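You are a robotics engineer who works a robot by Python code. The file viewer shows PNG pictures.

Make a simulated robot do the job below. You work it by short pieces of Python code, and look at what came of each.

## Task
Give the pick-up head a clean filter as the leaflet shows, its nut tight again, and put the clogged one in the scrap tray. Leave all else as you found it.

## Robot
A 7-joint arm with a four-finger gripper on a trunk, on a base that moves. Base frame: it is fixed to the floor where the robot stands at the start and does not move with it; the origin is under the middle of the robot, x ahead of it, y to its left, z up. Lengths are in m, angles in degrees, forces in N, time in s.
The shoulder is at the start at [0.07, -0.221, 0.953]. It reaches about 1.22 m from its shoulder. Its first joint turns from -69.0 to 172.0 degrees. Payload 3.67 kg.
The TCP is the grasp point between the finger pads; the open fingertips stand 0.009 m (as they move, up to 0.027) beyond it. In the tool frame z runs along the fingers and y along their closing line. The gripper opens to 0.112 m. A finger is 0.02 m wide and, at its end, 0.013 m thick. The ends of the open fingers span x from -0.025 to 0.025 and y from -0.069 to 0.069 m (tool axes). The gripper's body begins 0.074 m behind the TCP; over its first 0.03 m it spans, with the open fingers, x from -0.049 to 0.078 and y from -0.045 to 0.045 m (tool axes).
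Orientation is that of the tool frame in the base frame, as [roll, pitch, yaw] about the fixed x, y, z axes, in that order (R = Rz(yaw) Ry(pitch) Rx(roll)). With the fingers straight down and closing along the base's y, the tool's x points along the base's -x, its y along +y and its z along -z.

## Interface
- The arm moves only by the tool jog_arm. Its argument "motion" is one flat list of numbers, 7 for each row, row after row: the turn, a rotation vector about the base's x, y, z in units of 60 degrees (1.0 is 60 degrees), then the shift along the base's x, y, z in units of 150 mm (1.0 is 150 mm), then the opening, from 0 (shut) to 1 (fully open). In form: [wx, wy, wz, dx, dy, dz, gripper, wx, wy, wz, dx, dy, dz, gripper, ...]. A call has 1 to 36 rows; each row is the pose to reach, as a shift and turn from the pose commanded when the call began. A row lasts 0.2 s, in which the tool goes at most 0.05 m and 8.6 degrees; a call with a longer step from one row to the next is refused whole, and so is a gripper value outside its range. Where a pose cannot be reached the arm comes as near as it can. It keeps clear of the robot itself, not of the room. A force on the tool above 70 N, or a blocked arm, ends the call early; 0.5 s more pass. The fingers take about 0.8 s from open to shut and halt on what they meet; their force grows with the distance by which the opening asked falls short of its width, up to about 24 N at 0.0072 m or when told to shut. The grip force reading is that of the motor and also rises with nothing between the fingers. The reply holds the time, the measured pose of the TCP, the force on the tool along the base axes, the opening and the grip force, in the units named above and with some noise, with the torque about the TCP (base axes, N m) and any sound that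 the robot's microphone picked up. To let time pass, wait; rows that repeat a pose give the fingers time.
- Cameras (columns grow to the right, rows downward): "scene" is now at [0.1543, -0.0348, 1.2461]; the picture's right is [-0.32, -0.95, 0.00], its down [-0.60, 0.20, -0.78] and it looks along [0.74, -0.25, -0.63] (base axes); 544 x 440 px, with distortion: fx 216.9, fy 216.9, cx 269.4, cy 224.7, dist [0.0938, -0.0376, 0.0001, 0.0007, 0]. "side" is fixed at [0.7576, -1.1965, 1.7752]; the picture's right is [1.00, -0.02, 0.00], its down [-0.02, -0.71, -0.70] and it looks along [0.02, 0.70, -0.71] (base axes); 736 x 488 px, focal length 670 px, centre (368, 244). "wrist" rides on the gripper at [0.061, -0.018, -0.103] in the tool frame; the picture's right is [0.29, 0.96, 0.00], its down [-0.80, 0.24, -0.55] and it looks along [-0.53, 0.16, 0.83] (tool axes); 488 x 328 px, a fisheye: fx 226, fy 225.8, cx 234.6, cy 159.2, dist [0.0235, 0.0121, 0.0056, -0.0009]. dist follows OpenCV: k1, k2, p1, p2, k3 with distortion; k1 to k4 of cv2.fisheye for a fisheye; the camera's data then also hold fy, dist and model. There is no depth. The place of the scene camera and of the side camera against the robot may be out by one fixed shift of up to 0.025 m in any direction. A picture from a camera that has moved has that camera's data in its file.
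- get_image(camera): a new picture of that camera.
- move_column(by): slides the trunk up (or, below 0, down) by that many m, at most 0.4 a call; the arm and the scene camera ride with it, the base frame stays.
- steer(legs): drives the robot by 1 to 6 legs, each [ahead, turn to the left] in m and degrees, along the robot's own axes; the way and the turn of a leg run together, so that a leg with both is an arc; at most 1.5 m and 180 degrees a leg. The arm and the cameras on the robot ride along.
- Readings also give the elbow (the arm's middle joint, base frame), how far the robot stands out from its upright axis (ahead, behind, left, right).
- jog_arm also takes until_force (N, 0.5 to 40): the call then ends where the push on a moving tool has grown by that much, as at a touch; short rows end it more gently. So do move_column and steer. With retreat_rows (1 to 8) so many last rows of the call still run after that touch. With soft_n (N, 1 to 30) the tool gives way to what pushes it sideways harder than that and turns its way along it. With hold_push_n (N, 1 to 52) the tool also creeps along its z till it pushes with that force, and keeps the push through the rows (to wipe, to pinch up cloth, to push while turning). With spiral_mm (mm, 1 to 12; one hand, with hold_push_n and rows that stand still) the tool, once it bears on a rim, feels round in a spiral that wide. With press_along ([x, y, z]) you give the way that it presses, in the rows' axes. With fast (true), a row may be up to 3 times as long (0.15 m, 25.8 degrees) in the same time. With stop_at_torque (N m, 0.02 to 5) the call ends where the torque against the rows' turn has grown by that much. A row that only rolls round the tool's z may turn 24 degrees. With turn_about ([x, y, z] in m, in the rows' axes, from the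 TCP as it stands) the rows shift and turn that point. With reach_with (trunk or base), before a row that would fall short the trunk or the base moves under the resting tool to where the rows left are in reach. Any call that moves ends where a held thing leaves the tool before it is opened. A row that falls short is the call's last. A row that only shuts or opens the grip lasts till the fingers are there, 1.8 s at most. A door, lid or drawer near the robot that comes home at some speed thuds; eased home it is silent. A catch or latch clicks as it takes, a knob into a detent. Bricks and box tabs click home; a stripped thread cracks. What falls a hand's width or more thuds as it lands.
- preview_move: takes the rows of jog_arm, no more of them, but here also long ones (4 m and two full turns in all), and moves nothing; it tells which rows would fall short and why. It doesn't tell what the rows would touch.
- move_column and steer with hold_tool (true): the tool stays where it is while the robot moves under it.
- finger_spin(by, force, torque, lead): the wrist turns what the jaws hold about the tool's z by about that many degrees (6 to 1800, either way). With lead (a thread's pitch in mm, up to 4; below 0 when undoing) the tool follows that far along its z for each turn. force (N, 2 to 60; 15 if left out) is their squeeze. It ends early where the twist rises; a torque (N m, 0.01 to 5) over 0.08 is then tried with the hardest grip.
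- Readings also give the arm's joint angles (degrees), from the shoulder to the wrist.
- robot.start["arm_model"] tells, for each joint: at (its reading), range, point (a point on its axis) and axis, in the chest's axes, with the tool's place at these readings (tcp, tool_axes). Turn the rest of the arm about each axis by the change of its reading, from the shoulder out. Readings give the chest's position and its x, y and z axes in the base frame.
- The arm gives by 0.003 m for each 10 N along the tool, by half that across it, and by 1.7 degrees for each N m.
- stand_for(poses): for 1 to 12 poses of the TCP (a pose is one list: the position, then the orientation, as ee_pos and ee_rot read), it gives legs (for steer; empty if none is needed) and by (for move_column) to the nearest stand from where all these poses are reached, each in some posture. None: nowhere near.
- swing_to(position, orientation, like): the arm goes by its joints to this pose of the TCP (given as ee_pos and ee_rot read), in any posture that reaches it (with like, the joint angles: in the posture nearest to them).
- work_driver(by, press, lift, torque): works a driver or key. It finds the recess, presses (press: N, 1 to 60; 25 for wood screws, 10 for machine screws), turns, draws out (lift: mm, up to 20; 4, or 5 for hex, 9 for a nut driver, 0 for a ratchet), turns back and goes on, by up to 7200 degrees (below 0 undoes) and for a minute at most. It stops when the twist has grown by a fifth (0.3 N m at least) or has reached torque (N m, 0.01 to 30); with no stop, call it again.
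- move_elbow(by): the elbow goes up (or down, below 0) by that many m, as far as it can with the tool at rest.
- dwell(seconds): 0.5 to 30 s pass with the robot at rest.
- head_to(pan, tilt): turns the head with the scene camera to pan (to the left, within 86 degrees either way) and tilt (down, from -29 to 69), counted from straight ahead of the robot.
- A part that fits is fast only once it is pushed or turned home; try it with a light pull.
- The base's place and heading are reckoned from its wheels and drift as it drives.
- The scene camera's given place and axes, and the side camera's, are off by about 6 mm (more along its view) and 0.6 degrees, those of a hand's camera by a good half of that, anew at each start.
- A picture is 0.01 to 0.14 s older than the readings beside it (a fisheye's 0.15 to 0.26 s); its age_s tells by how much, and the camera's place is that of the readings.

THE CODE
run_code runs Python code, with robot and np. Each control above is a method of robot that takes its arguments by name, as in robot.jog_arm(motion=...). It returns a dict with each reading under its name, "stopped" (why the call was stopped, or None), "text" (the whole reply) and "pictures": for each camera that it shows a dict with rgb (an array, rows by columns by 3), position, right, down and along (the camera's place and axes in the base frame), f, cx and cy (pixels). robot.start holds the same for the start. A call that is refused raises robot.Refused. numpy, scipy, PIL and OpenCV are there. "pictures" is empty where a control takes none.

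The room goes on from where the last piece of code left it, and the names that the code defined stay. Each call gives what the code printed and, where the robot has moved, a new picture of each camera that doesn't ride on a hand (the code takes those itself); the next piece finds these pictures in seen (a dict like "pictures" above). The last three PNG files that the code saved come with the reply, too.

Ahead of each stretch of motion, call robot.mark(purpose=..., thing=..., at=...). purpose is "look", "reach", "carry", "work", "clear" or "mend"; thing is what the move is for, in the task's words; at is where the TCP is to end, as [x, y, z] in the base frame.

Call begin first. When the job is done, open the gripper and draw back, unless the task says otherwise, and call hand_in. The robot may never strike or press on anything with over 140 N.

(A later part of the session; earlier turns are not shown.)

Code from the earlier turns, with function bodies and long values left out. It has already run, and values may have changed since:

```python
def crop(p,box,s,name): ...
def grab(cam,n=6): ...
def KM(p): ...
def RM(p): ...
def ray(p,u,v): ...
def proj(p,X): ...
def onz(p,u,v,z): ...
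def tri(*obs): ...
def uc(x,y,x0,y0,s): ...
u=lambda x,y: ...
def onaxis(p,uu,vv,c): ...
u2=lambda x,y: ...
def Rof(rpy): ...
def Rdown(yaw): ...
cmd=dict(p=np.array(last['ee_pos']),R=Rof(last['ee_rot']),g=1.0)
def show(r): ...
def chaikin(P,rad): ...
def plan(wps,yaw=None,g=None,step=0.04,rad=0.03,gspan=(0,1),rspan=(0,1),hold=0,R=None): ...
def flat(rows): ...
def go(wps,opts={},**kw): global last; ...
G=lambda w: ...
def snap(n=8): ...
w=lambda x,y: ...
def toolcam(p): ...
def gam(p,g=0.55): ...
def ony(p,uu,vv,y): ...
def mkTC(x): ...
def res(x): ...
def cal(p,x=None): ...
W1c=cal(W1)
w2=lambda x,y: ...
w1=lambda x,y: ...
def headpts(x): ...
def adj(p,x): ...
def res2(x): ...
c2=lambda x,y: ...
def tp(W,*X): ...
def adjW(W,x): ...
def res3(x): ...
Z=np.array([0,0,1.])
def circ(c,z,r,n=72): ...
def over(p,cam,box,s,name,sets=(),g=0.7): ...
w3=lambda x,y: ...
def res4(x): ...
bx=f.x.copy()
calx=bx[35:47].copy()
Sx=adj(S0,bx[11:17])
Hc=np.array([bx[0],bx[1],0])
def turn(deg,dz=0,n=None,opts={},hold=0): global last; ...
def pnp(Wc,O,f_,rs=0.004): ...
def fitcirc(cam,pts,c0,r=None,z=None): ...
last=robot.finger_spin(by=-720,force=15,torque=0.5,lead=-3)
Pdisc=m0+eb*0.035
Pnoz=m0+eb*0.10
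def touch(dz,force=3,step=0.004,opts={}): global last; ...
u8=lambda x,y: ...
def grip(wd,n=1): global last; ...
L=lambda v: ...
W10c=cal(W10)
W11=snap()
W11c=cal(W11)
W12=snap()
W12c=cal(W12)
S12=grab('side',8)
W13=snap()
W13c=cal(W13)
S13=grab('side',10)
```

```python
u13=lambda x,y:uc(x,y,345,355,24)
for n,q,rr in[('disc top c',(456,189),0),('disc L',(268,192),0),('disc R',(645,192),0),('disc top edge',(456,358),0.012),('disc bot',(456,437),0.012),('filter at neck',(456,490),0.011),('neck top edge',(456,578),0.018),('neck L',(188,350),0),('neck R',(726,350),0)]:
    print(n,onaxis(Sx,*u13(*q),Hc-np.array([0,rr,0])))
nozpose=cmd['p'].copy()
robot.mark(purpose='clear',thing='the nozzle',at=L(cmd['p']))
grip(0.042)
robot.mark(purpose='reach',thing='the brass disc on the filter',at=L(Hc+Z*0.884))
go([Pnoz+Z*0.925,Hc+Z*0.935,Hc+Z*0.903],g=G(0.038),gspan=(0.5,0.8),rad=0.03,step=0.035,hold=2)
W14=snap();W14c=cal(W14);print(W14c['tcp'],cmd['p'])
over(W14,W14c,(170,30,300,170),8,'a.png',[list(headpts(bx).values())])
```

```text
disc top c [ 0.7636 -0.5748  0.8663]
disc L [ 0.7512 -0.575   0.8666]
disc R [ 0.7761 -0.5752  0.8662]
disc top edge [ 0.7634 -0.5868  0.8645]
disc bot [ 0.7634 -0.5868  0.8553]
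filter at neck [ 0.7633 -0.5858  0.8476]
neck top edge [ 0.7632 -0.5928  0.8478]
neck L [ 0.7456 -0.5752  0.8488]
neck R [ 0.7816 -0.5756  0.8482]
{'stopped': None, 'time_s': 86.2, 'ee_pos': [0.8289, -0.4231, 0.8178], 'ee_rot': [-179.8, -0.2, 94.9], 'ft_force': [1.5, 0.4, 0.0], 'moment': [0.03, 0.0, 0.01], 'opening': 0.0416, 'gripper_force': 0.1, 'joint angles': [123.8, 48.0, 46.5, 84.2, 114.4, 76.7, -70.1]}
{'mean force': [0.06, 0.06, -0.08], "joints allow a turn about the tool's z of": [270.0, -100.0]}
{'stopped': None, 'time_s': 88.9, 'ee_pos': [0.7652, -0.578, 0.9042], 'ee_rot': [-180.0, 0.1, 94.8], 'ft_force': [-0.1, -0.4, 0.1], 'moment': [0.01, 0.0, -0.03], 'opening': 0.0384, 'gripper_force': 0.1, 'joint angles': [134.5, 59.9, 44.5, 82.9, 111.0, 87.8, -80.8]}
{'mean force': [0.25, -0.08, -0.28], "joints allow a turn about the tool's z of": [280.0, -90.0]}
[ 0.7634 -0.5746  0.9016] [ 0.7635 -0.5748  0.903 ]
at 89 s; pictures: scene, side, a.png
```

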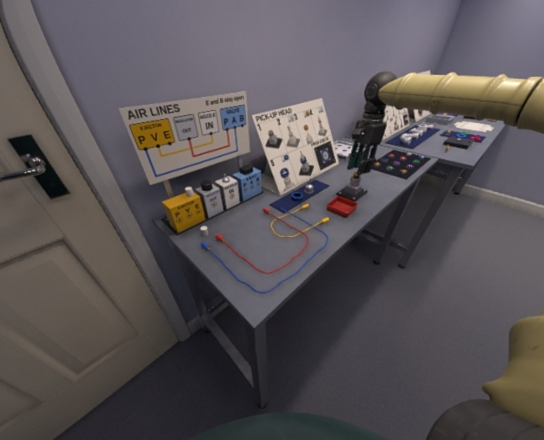

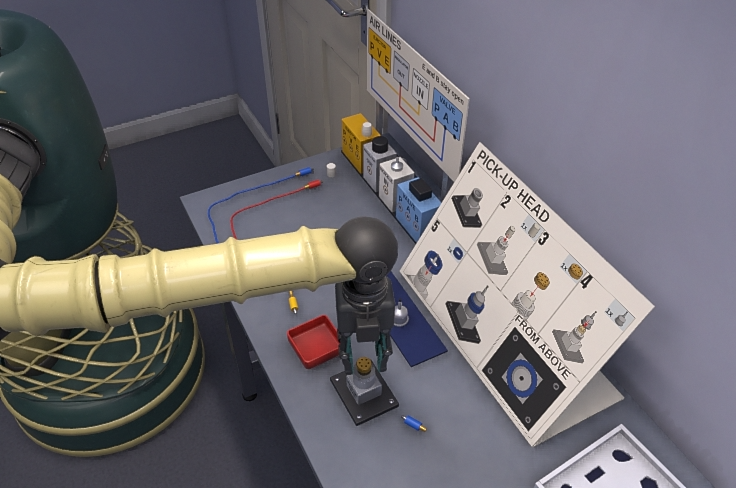

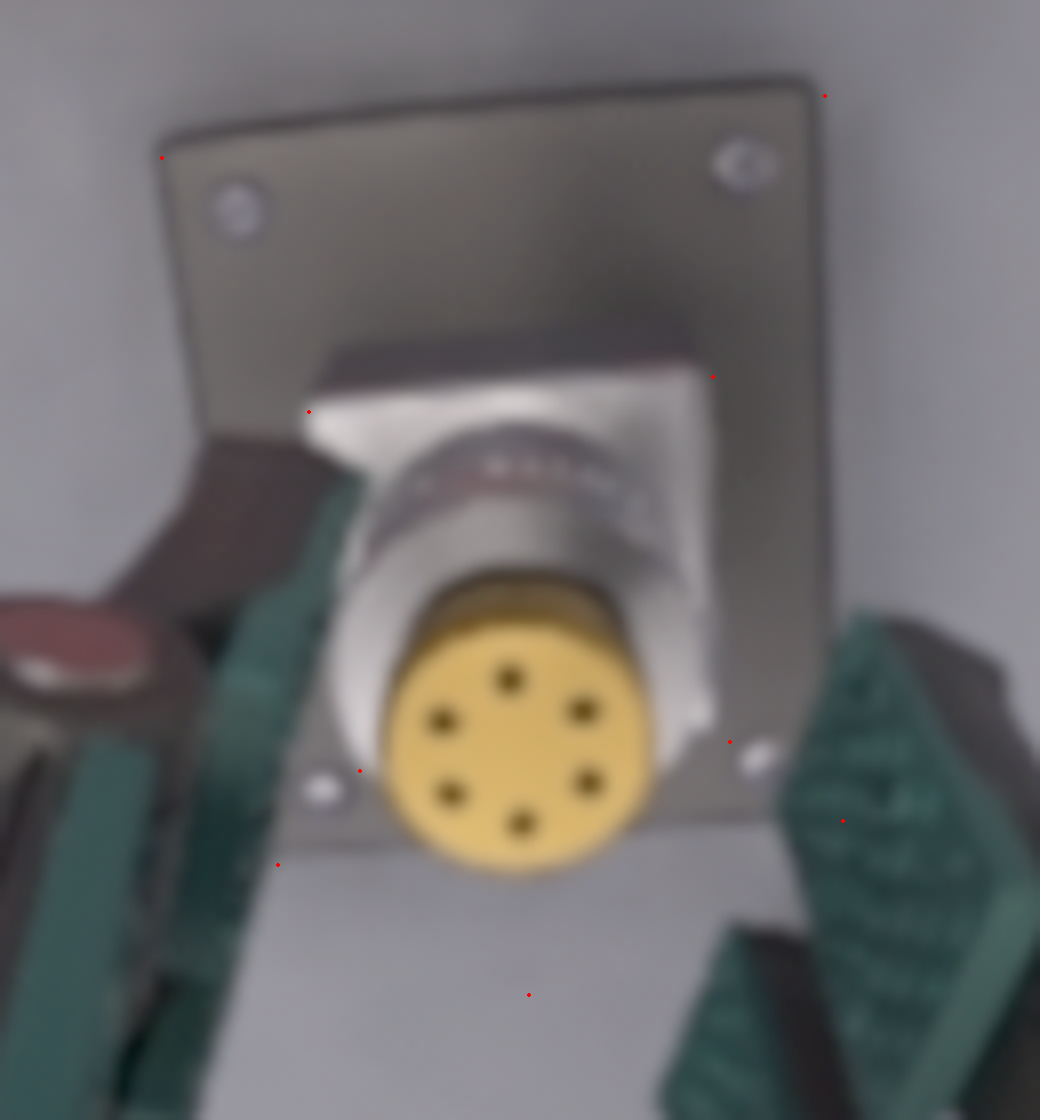

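```python
w8=lambda x,y:uc(x,y,170,30,8)
A14=pnp(W14c,dict(pFL=(153,149),pBL=(818,85),bFL=(302,404),bBL=(706,365)),w8)
hc=np.mean([(510,679),(583,711),(588,783),(521,823),(450,793),(442,720)],0)
print(tri((A14,*w8(*hc)),(Sx,*u13(456,189))))
print('disc',fitcirc(A14,[w8(*q) for q in[(382,755),(656,750),(515,619),(518,874),(420,840),(615,838),(420,660),(612,655)]],[*Hc[:2],0.865,0.012],z=0.865))
print('neck',fitcirc(A14,[w8(*q) for q in[(331,670),(345,735),(370,775),(355,580),(510,494),(670,570),(672,760),(420,517)]],[*Hc[:2],0.865,0.018],z=0.8475))
print('tips',ony(mkTC(calx),*w8(858,606),0.0192),ony(mkTC(calx),*w8(775,812),0.0192),ony(mkTC(calx),*w8(728,918),0.0192))
for e in(0.025,0.026,0.027,0.028): print(e,(proj(mkTC(calx),[[0.025,0.0195,e],[0.005,0.0195,e],[-0.005,0.0195,e],[0.025,-0.0195,e]])+0.5-[170,30]).ravel()*8)
```

```text
pnp [ 0.0011 -0.0008 -0.0002 -0.0002 -0.0012 -0.0016] 0.6 tcp [ 0.7645 -0.5755  0.9014] [-179.8492   -0.1103   94.5779]
(array([ 0.7633, -0.5748,  0.8662]), [0.0003, 0.0003])
disc (array([ 0.7635, -0.5752]), 0.865, np.float64(0.012190535168577493))
neck (array([ 0.7631, -0.575 ]), 0.8475, np.float64(0.017950202610799992))
tips [0.0255 0.0192 0.0241] [0.0067 0.0192 0.024 ] [-0.0044  0.0192  0.0249]
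0.025 [857.2316 609.0617 769.8235 824.462  728.8842 923.9777 374.6511 467.6871]
0.026 [855.1323 604.698  768.3936 819.0297 727.7439 918.1423 375.6198 464.1504]
0.027 [853.0575 600.3902 766.9786 813.6606 726.6146 912.371  376.576  460.6619]
0.028 [851.007  596.1372 765.5782 808.3536 725.4962 906.6632 377.52   457.2206]
at 89 s; pictures: none, as the robot has not moved
```

```python
go([[0.7627,-0.5744,0.884]],step=0.012)
grip(0.0175,2)
W15=snap();W15c=cal(W15);print(W15c['tcp'],cmd['p'])
over(W15,W15c,(170,30,300,170),8,'a.png',[list(headpts(bx).values())])
S15=grab('side',8);crop(gam(S15,0.7),(335,340,395,405),14,'b.png')
```

```text
{'stopped': None, 'time_s': 89.8, 'ee_pos': [0.7637, -0.5762, 0.8847], 'ee_rot': [-179.8, 0.1, 94.9], 'ft_force': [-0.1, -0.6, -0.8], 'moment': [0.03, -0.01, -0.01], 'opening': 0.0384, 'gripper_force': 0.0, 'joint angles': [133.6, 60.4, 44.1, 84.0, 110.4, 86.4, -80.4]}
{"joints allow a turn about the tool's z of": [280.0, -90.0]}
{'stopped': None, 'time_s': 90.8, 'ee_pos': [0.7632, -0.5766, 0.885], 'ee_rot': [-179.8, 0.0, 94.9], 'ft_force': [-0.3, -0.4, -0.1], 'moment': [0.0, 0.03, 0.0], 'opening': 0.0229, 'gripper_force': 14.2, 'joint angles': [133.6, 60.5, 44.1, 84.0, 110.5, 86.4, -80.4]}
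{'mean force': [0.35, -0.29, 0.21], "joints allow a turn about the tool's z of": [280.0, -90.0]}
[ 0.7626 -0.575   0.8843] [ 0.7627 -0.5744  0.884 ]
at 91 s; pictures: scene, side, a.png, b.png
```

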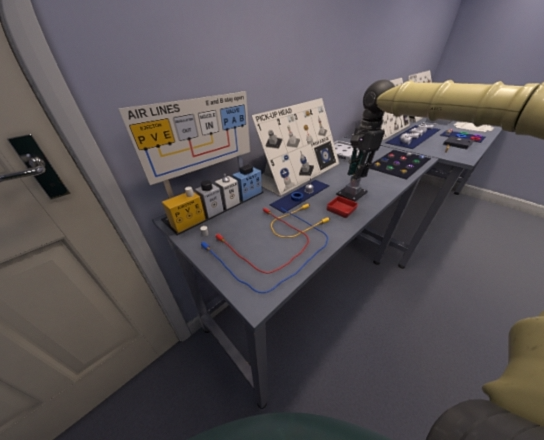

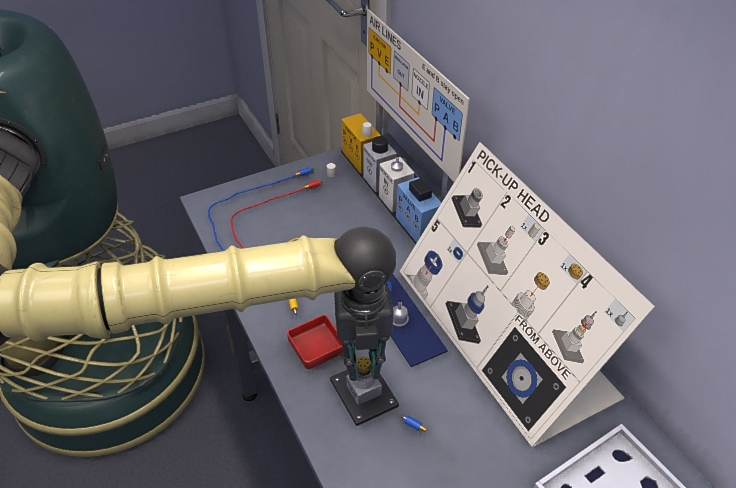

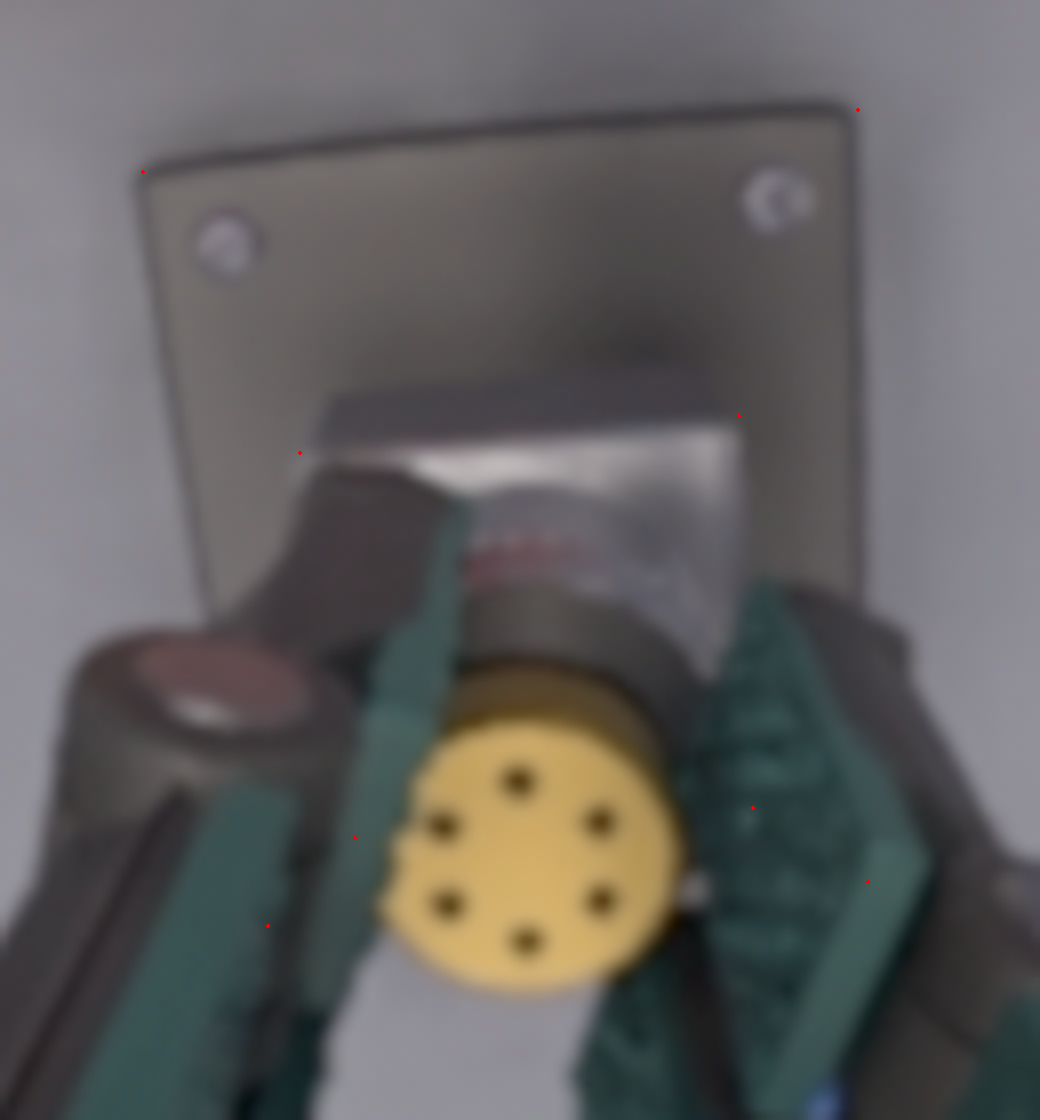

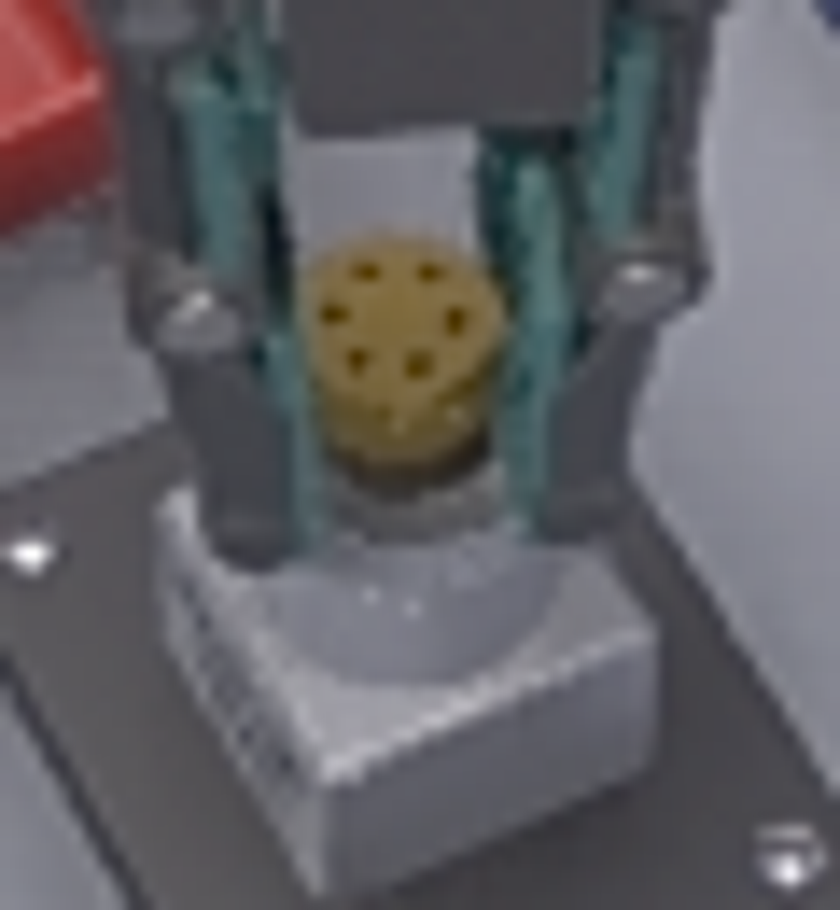

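```python
discgrip=cmd['p'].copy()
robot.mark(purpose='carry',thing='the brass disc, to the mat',at=L(Pdisc+Z*0.812))
go([cmd['p']+Z*0.025],step=0.009)
W16=snap();W16c=cal(W16);print(W16c['tcp'],cmd['p'])
over(W16,W16c,(170,30,300,170),6,'a.png',[])
S16=grab('side',8);crop(gam(S16,0.7),(335,335,395,400),12,'b.png')
```

```text
{'stopped': None, 'time_s': 92.0, 'ee_pos': [0.7624, -0.5765, 0.9092], 'ee_rot': [-179.8, 0.0, 94.9], 'ft_force': [-0.3, -1.1, -0.8], 'moment': [-0.01, 0.02, -0.03], 'opening': 0.0229, 'gripper_force': 14.3, 'joint angles': [135.0, 59.9, 44.6, 82.9, 111.2, 88.4, -80.9]}
{"joints allow a turn about the tool's z of": [280.0, -90.0]}
[ 0.7621 -0.5756  0.91  ] [ 0.7627 -0.5744  0.909 ]
at 92 s; pictures: scene, side, a.png, b.png
```

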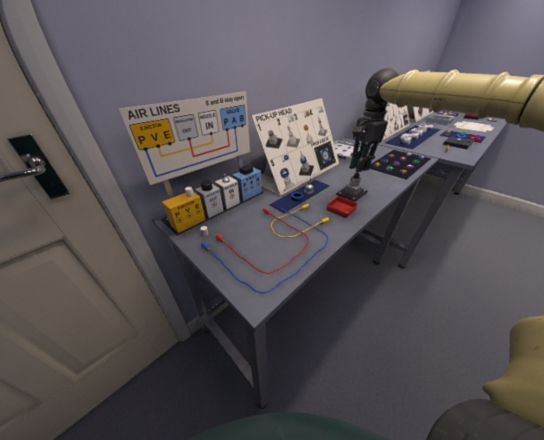

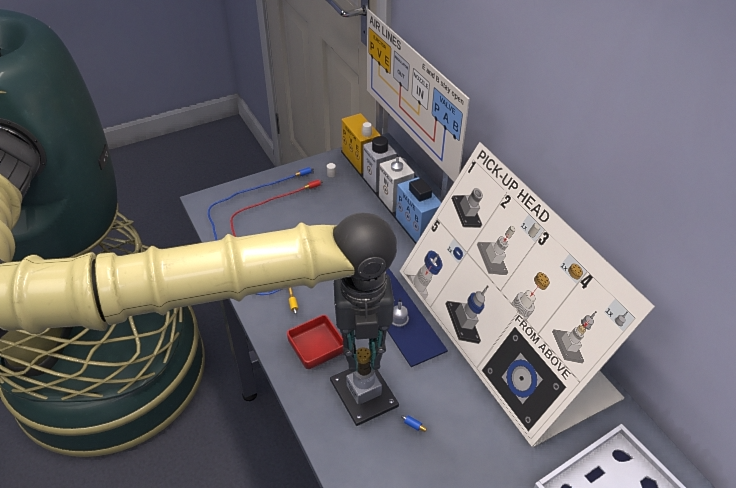

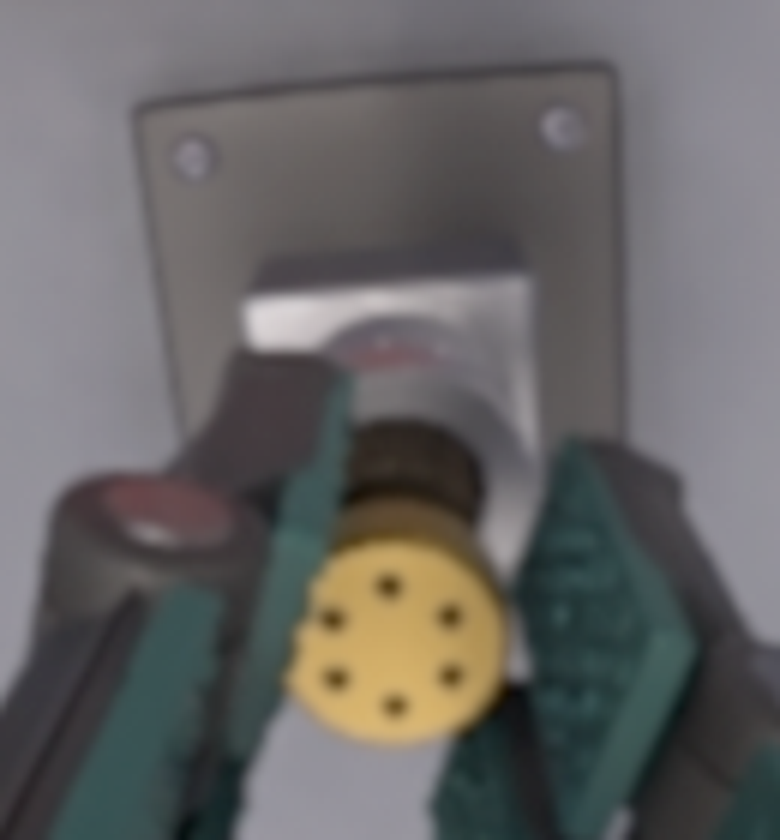

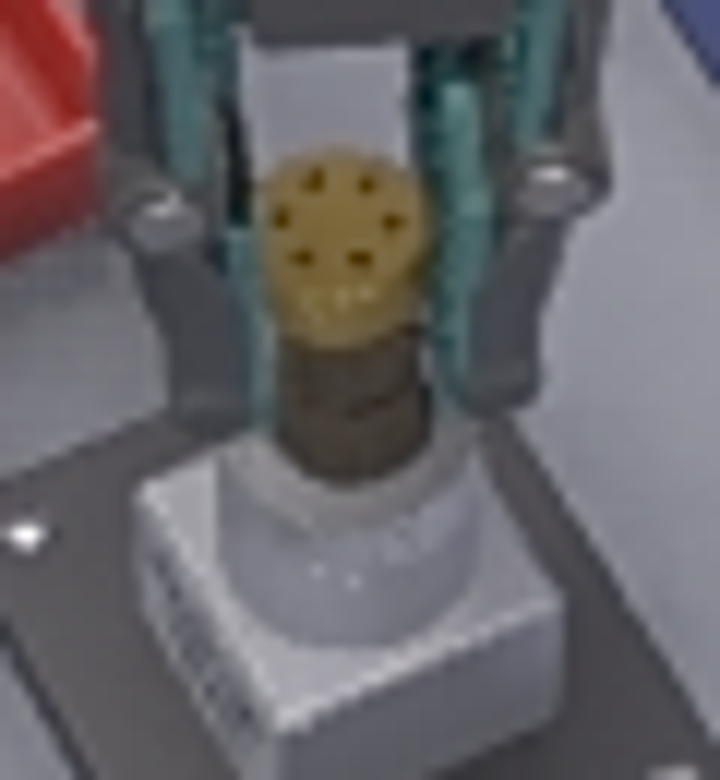

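```python
W16=snap(20);S16=grab('side',20);C16=grab('scene',20)
def stretch(p,lo,hi): return (np.clip((p['rgb'].astype(float)-lo)/(hi-lo),0,1)*255).astype(np.uint8)
crop(stretch(W16,0,70),(215,85,265,135),18,'a.png')
crop(stretch(S16,10,90),(348,350,380,385),26,'b.png')
crop(gam(C16,0.7),(340,150,380,200),20,'c.png')
```

```text
at 92 s; pictures: a.png, b.png, c.png
```

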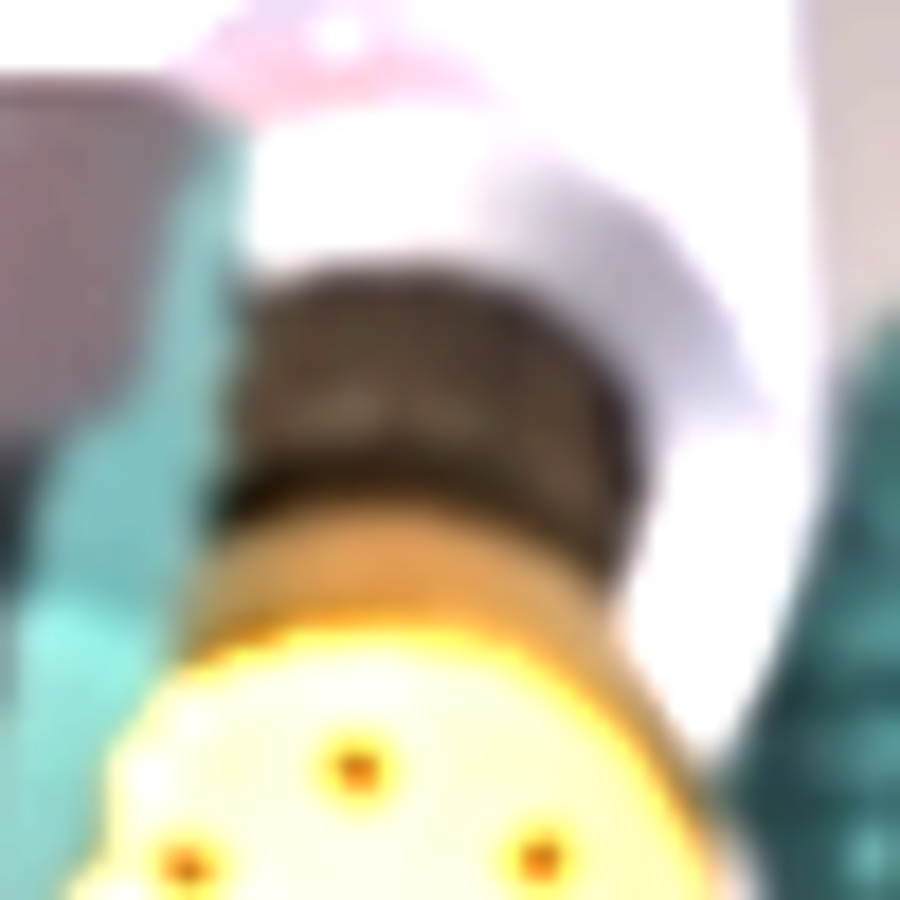

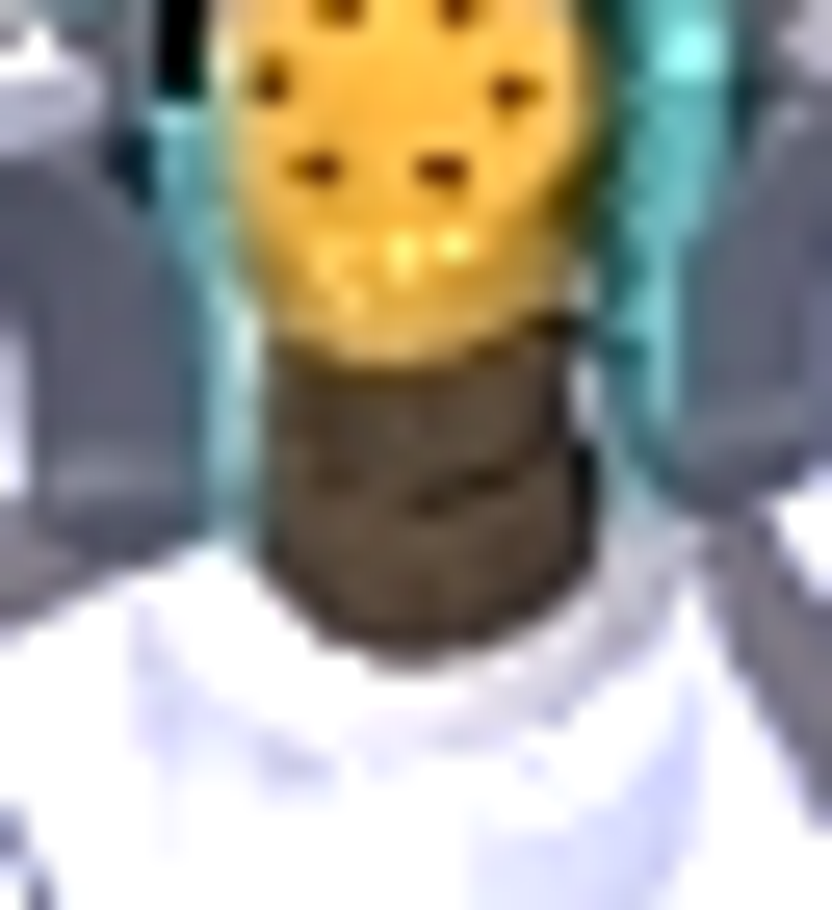

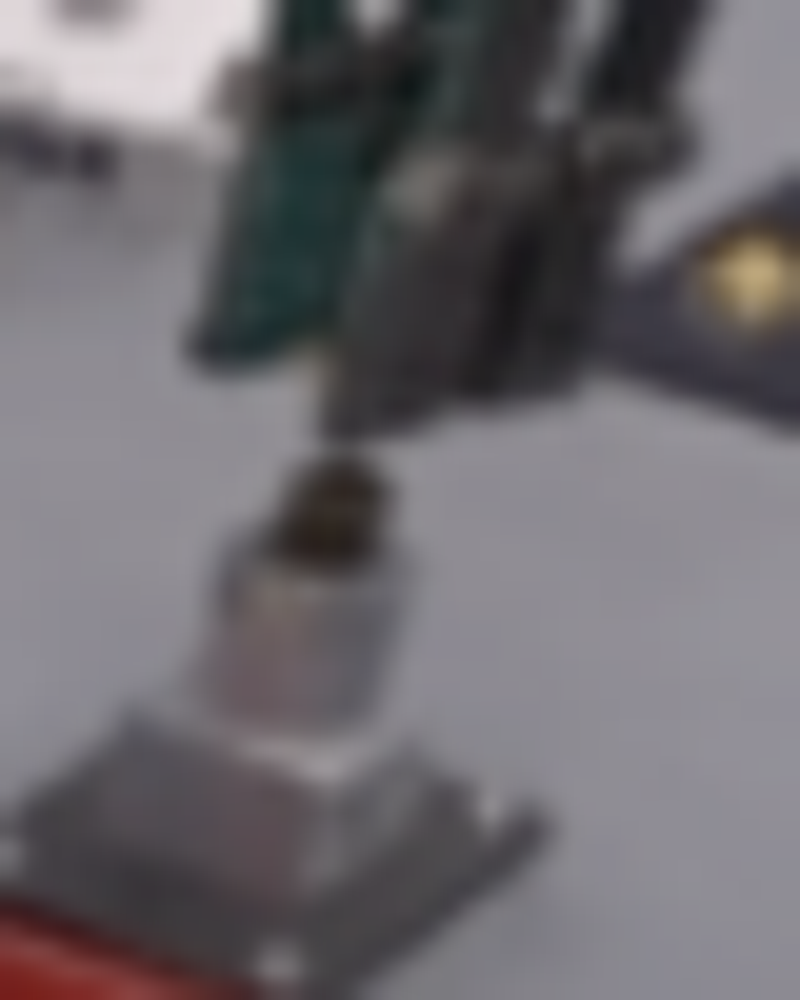

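```python
go([Pdisc+Z*0.908,Pdisc+Z*0.821],rad=0.045,step=0.03)
touch(-0.015,force=2.5,step=0.002)
W17=snap();W17c=cal(W17);print(W17c['tcp'],cmd['p'])
over(W17,W17c,(170,30,300,170),6,'a.png',[])
S17=grab('side',10);crop(gam(S17,0.7),(345,355,385,400),24,'b.png')
```

```text
{'stopped': None, 'time_s': 94.2, 'ee_pos': [0.8575, -0.4803, 0.8205], 'ee_rot': [-179.8, 0.0, 94.9], 'ft_force': [-0.1, -0.1, 0.3], 'moment': [0.02, 0.0, -0.02], 'opening': 0.0229, 'gripper_force': 14.1, 'joint angles': [121.4, 47.9, 47.1, 75.6, 114.9, 78.6, -77.5]}
{"joints allow a turn about the tool's z of": [270.0, -90.0]}
{'stopped': "stopped in row 7: the force on the tool changed by as much as was asked; the commanded pose now lies on the row's line, as far along as the tool got", 'time_s': 96.1, 'ee_pos': [0.8591, -0.4802, 0.812], 'ee_rot': [-179.8, 0.0, 94.9], 'ft_force': [0.0, 0.1, -0.4], 'moment': [-0.04, -0.05, 0.03], 'opening': 0.0229, 'gripper_force': 14.4, 'joint angles': [120.9, 47.9, 47.0, 75.7, 114.8, 78.0, -77.5]}
{"joints allow a turn about the tool's z of": [270.0, -90.0], 'stopped in row 7': "the force on the tool changed by as much as was asked; the commanded pose now lies on the row's line, as far along as the tool got"}
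cmd [ 0.8596 -0.4796  0.8125]
[ 0.8599 -0.4793  0.8117] [ 0.8596 -0.4796  0.8125]
at 96 s; pictures: scene, side, a.png, b.png
```

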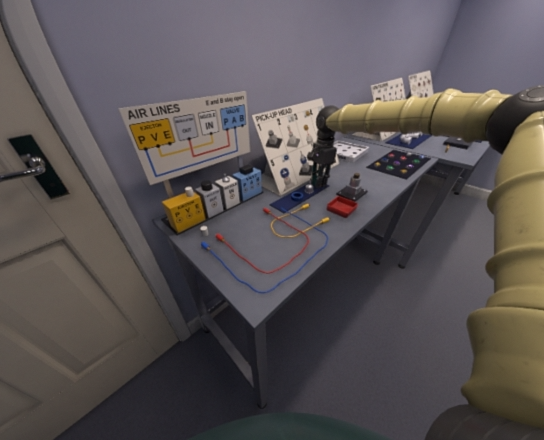

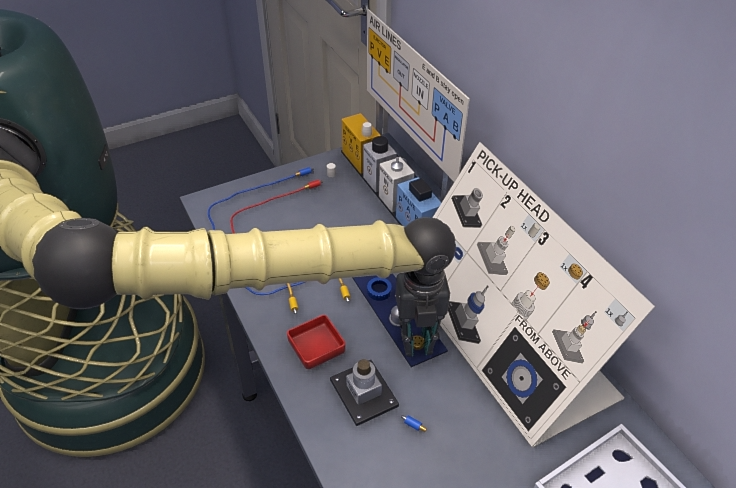

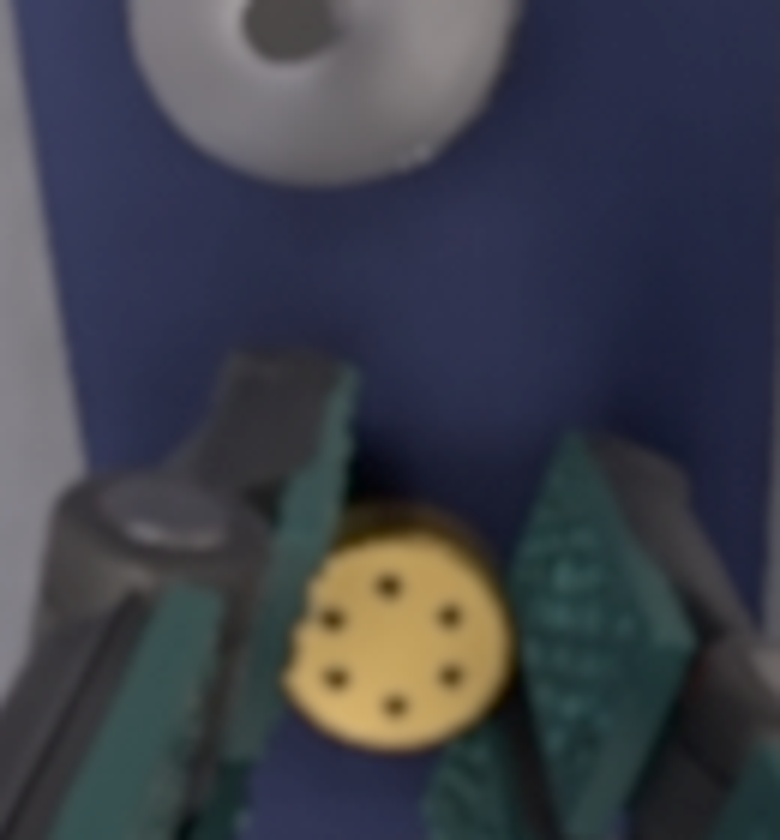

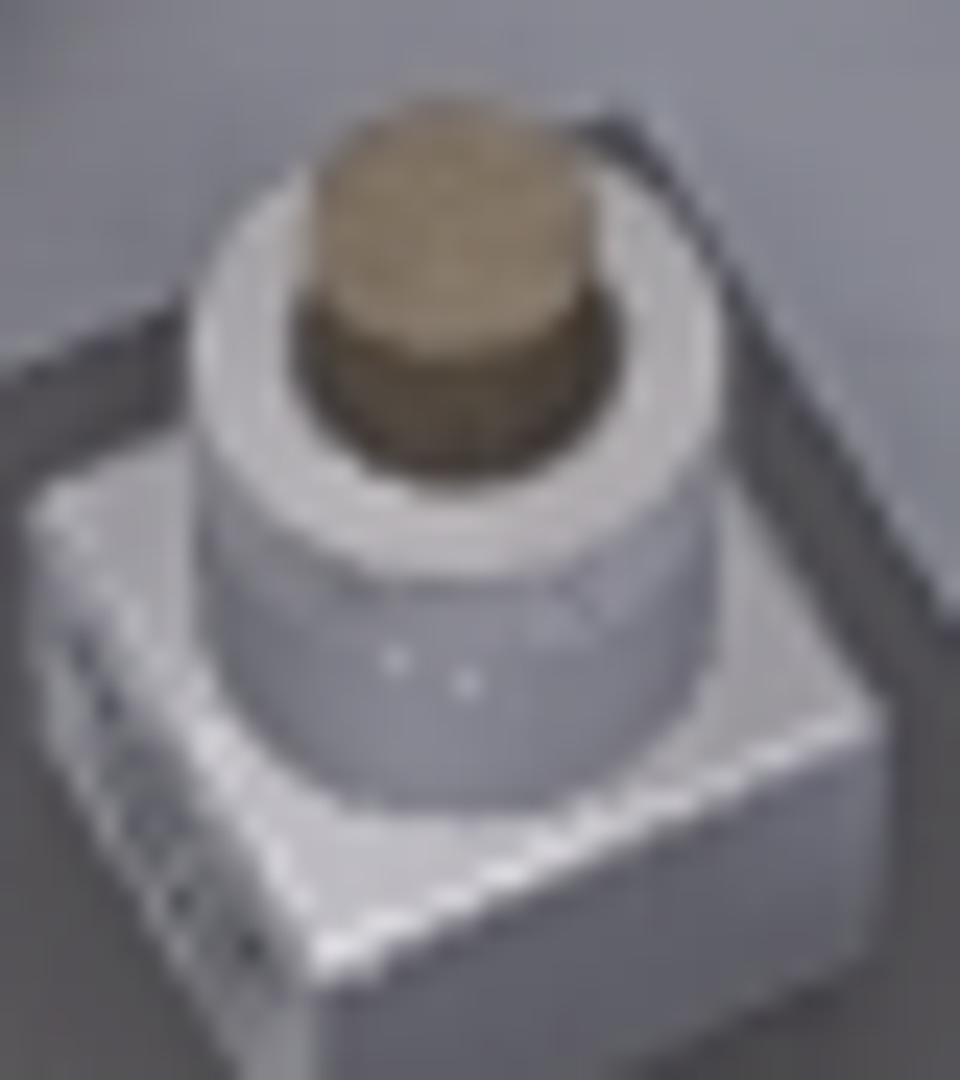

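```python
print(onaxis(Sx,*u13(455,228),Hc))
discpose=cmd['p'].copy()
robot.mark(purpose='clear',thing='the brass cap',at=L(cmd['p']))
grip(0.035)
Hk=np.array([0.7629,-0.5745,0])
robot.mark(purpose='reach',thing='the clogged filter',at=L(Hk+Z*0.878))
go([Pdisc+Z*0.905,Hk+Z*0.922,Hk+Z*0.878],rad=0.03,step=0.03,hold=1)
W18=snap();W18c=cal(W18);print(W18c['tcp'],cmd['p'])
over(W18,W18c,(170,30,300,170),8,'a.png',[list(headpts(bx).values()),circ(W18c['tcp'],0.862,0.01)])
```

```text
[ 0.7635 -0.5748  0.8619]
{'stopped': None, 'time_s': 97.5, 'ee_pos': [0.8584, -0.4821, 0.8107], 'ee_rot': [-179.9, 0.0, 94.9], 'ft_force': [-0.4, 0.2, 1.3], 'moment': [-0.01, 0.0, -0.02], 'opening': 0.0346, 'gripper_force': 0.0, 'joint angles': [120.9, 48.0, 47.0, 75.6, 114.7, 78.0, -77.6]}
{'mean force': [0.12, 0.33, 1.21], "joints allow a turn about the tool's z of": [270.0, -90.0]}
{'stopped': None, 'time_s': 100.7, 'ee_pos': [0.7647, -0.578, 0.8776], 'ee_rot': [-179.8, -0.1, 94.9], 'ft_force': [-1.2, -0.9, 0.6], 'moment': [-0.01, 0.01, 0.0], 'opening': 0.0346, 'gripper_force': 0.0, 'joint angles': [132.8, 60.6, 44.5, 83.8, 110.2, 86.0, -80.5]}
{"joints allow a turn about the tool's z of": [280.0, -90.0]}
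[ 0.7644 -0.5752  0.8766] [ 0.7629 -0.5745  0.878 ]
at 101 s; pictures: scene, side, a.png
```

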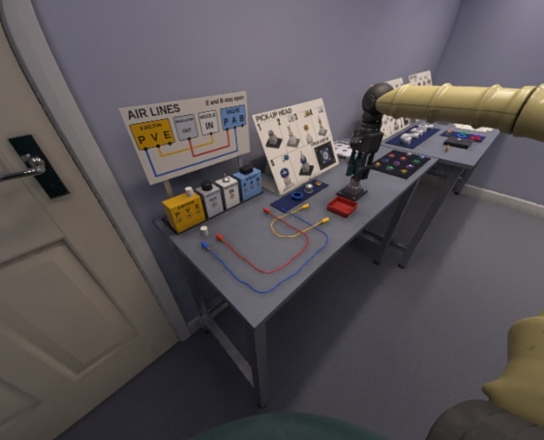

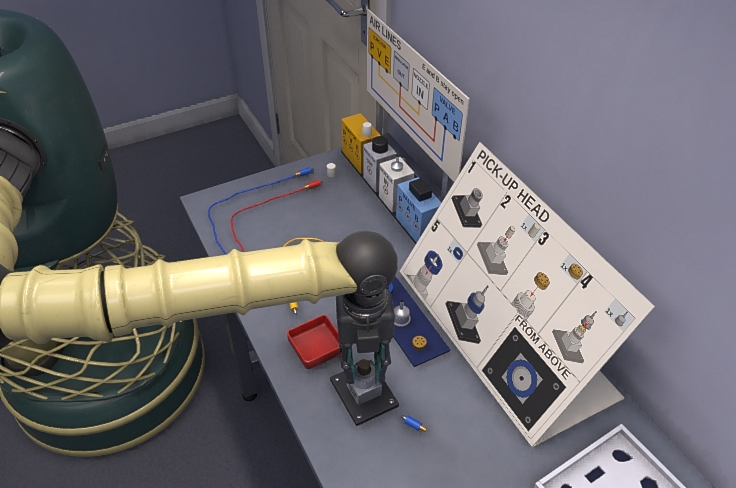

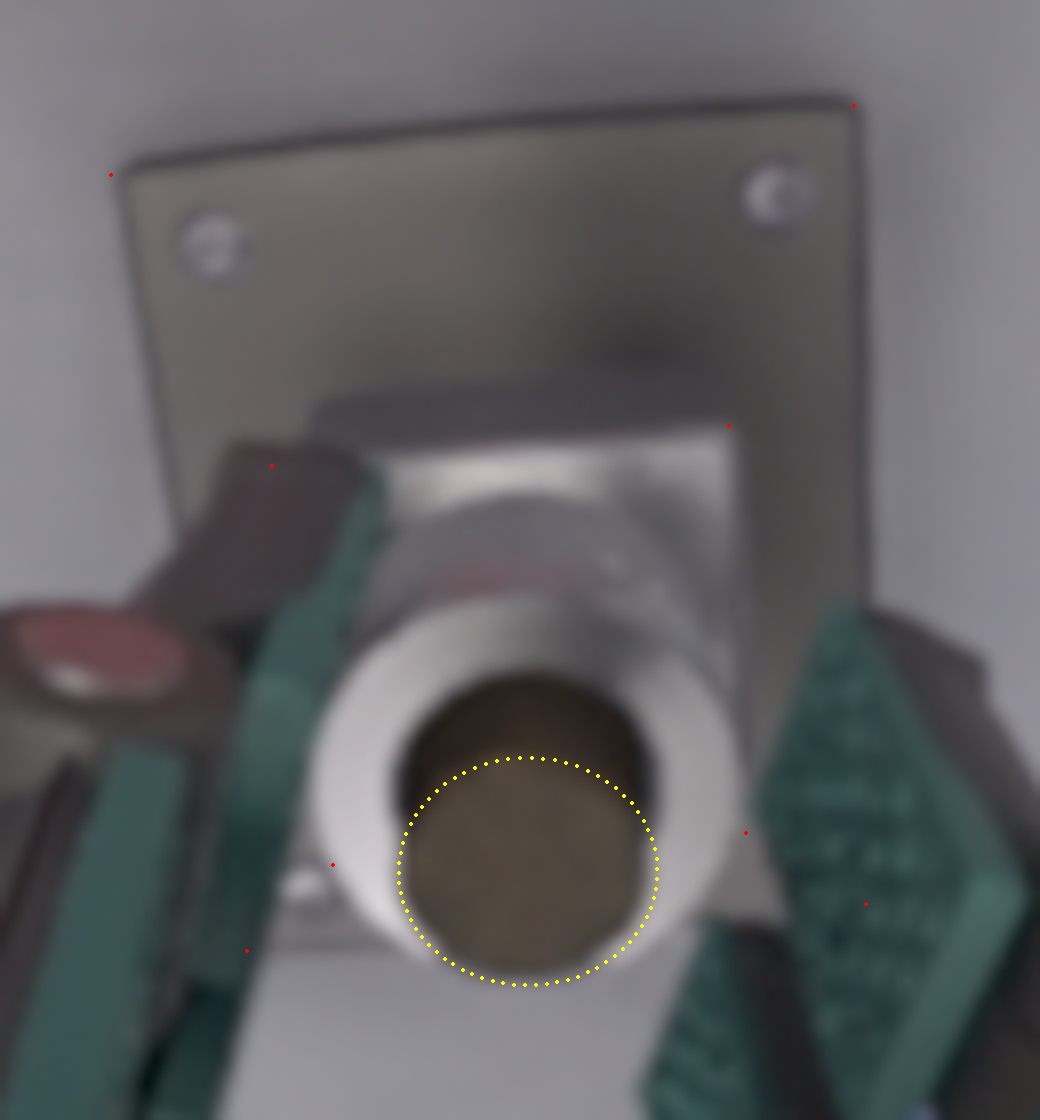

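```python
grip(0.0122,2)
filtgrip=cmd['p'].copy()
W19=snap();W19c=cal(W19)
over(W19,W19c,(170,30,300,170),8,'a.png',[])
tray=np.mean([onz(Sx,*u2(*q),0.803) for q in[(82,208),(275,120),(380,268),(185,365)]],0);print(tray,tri((W1c,*w(605,143)),(Sx,*u2(230,238))))
tray[2]=0
assert last['gripper_force']>6
robot.mark(purpose='carry',thing='the clogged filter, to the scrap tray',at=L(tray+Z*0.83))
go([cmd['p']+Z*0.04],step=0.011)
S19=grab('side',8);crop(gam(S19,0.7),(335,335,395,400),14,'b.png')
C19=grab('scene',8);crop(gam(C19,0.7),(340,150,380,200),16,'c.png')
```

```text
{'stopped': None, 'time_s': 101.7, 'ee_pos': [0.7631, -0.5763, 0.8789], 'ee_rot': [-179.8, -0.2, 94.9], 'ft_force': [-0.4, -0.4, -0.1], 'moment': [0.02, 0.03, 0.02], 'opening': 0.0172, 'gripper_force': 13.4, 'joint angles': [132.8, 60.6, 44.5, 83.9, 110.3, 86.1, -80.4]}
{'mean force': [-0.13, 0.17, -0.2], "joints allow a turn about the tool's z of": [280.0, -90.0]}
[ 0.6809 -0.476   0.803 ] (array([ 0.6806, -0.4738,  0.8002]), [0.0002, 0.0002])
{'stopped': None, 'time_s': 103.0, 'ee_pos': [0.7625, -0.5767, 0.9168], 'ee_rot': [-179.8, -0.2, 94.9], 'ft_force': [0.7, -0.9, -1.0], 'moment': [-0.01, 0.04, 0.02], 'opening': 0.0172, 'gripper_force': 14.0, 'joint angles': [135.0, 59.8, 45.2, 82.4, 111.3, 89.2, -81.1]}
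{"joints allow a turn about the tool's z of": [280.0, -90.0]}
at 103 s; pictures: scene, side, a.png, b.png, c.png
```

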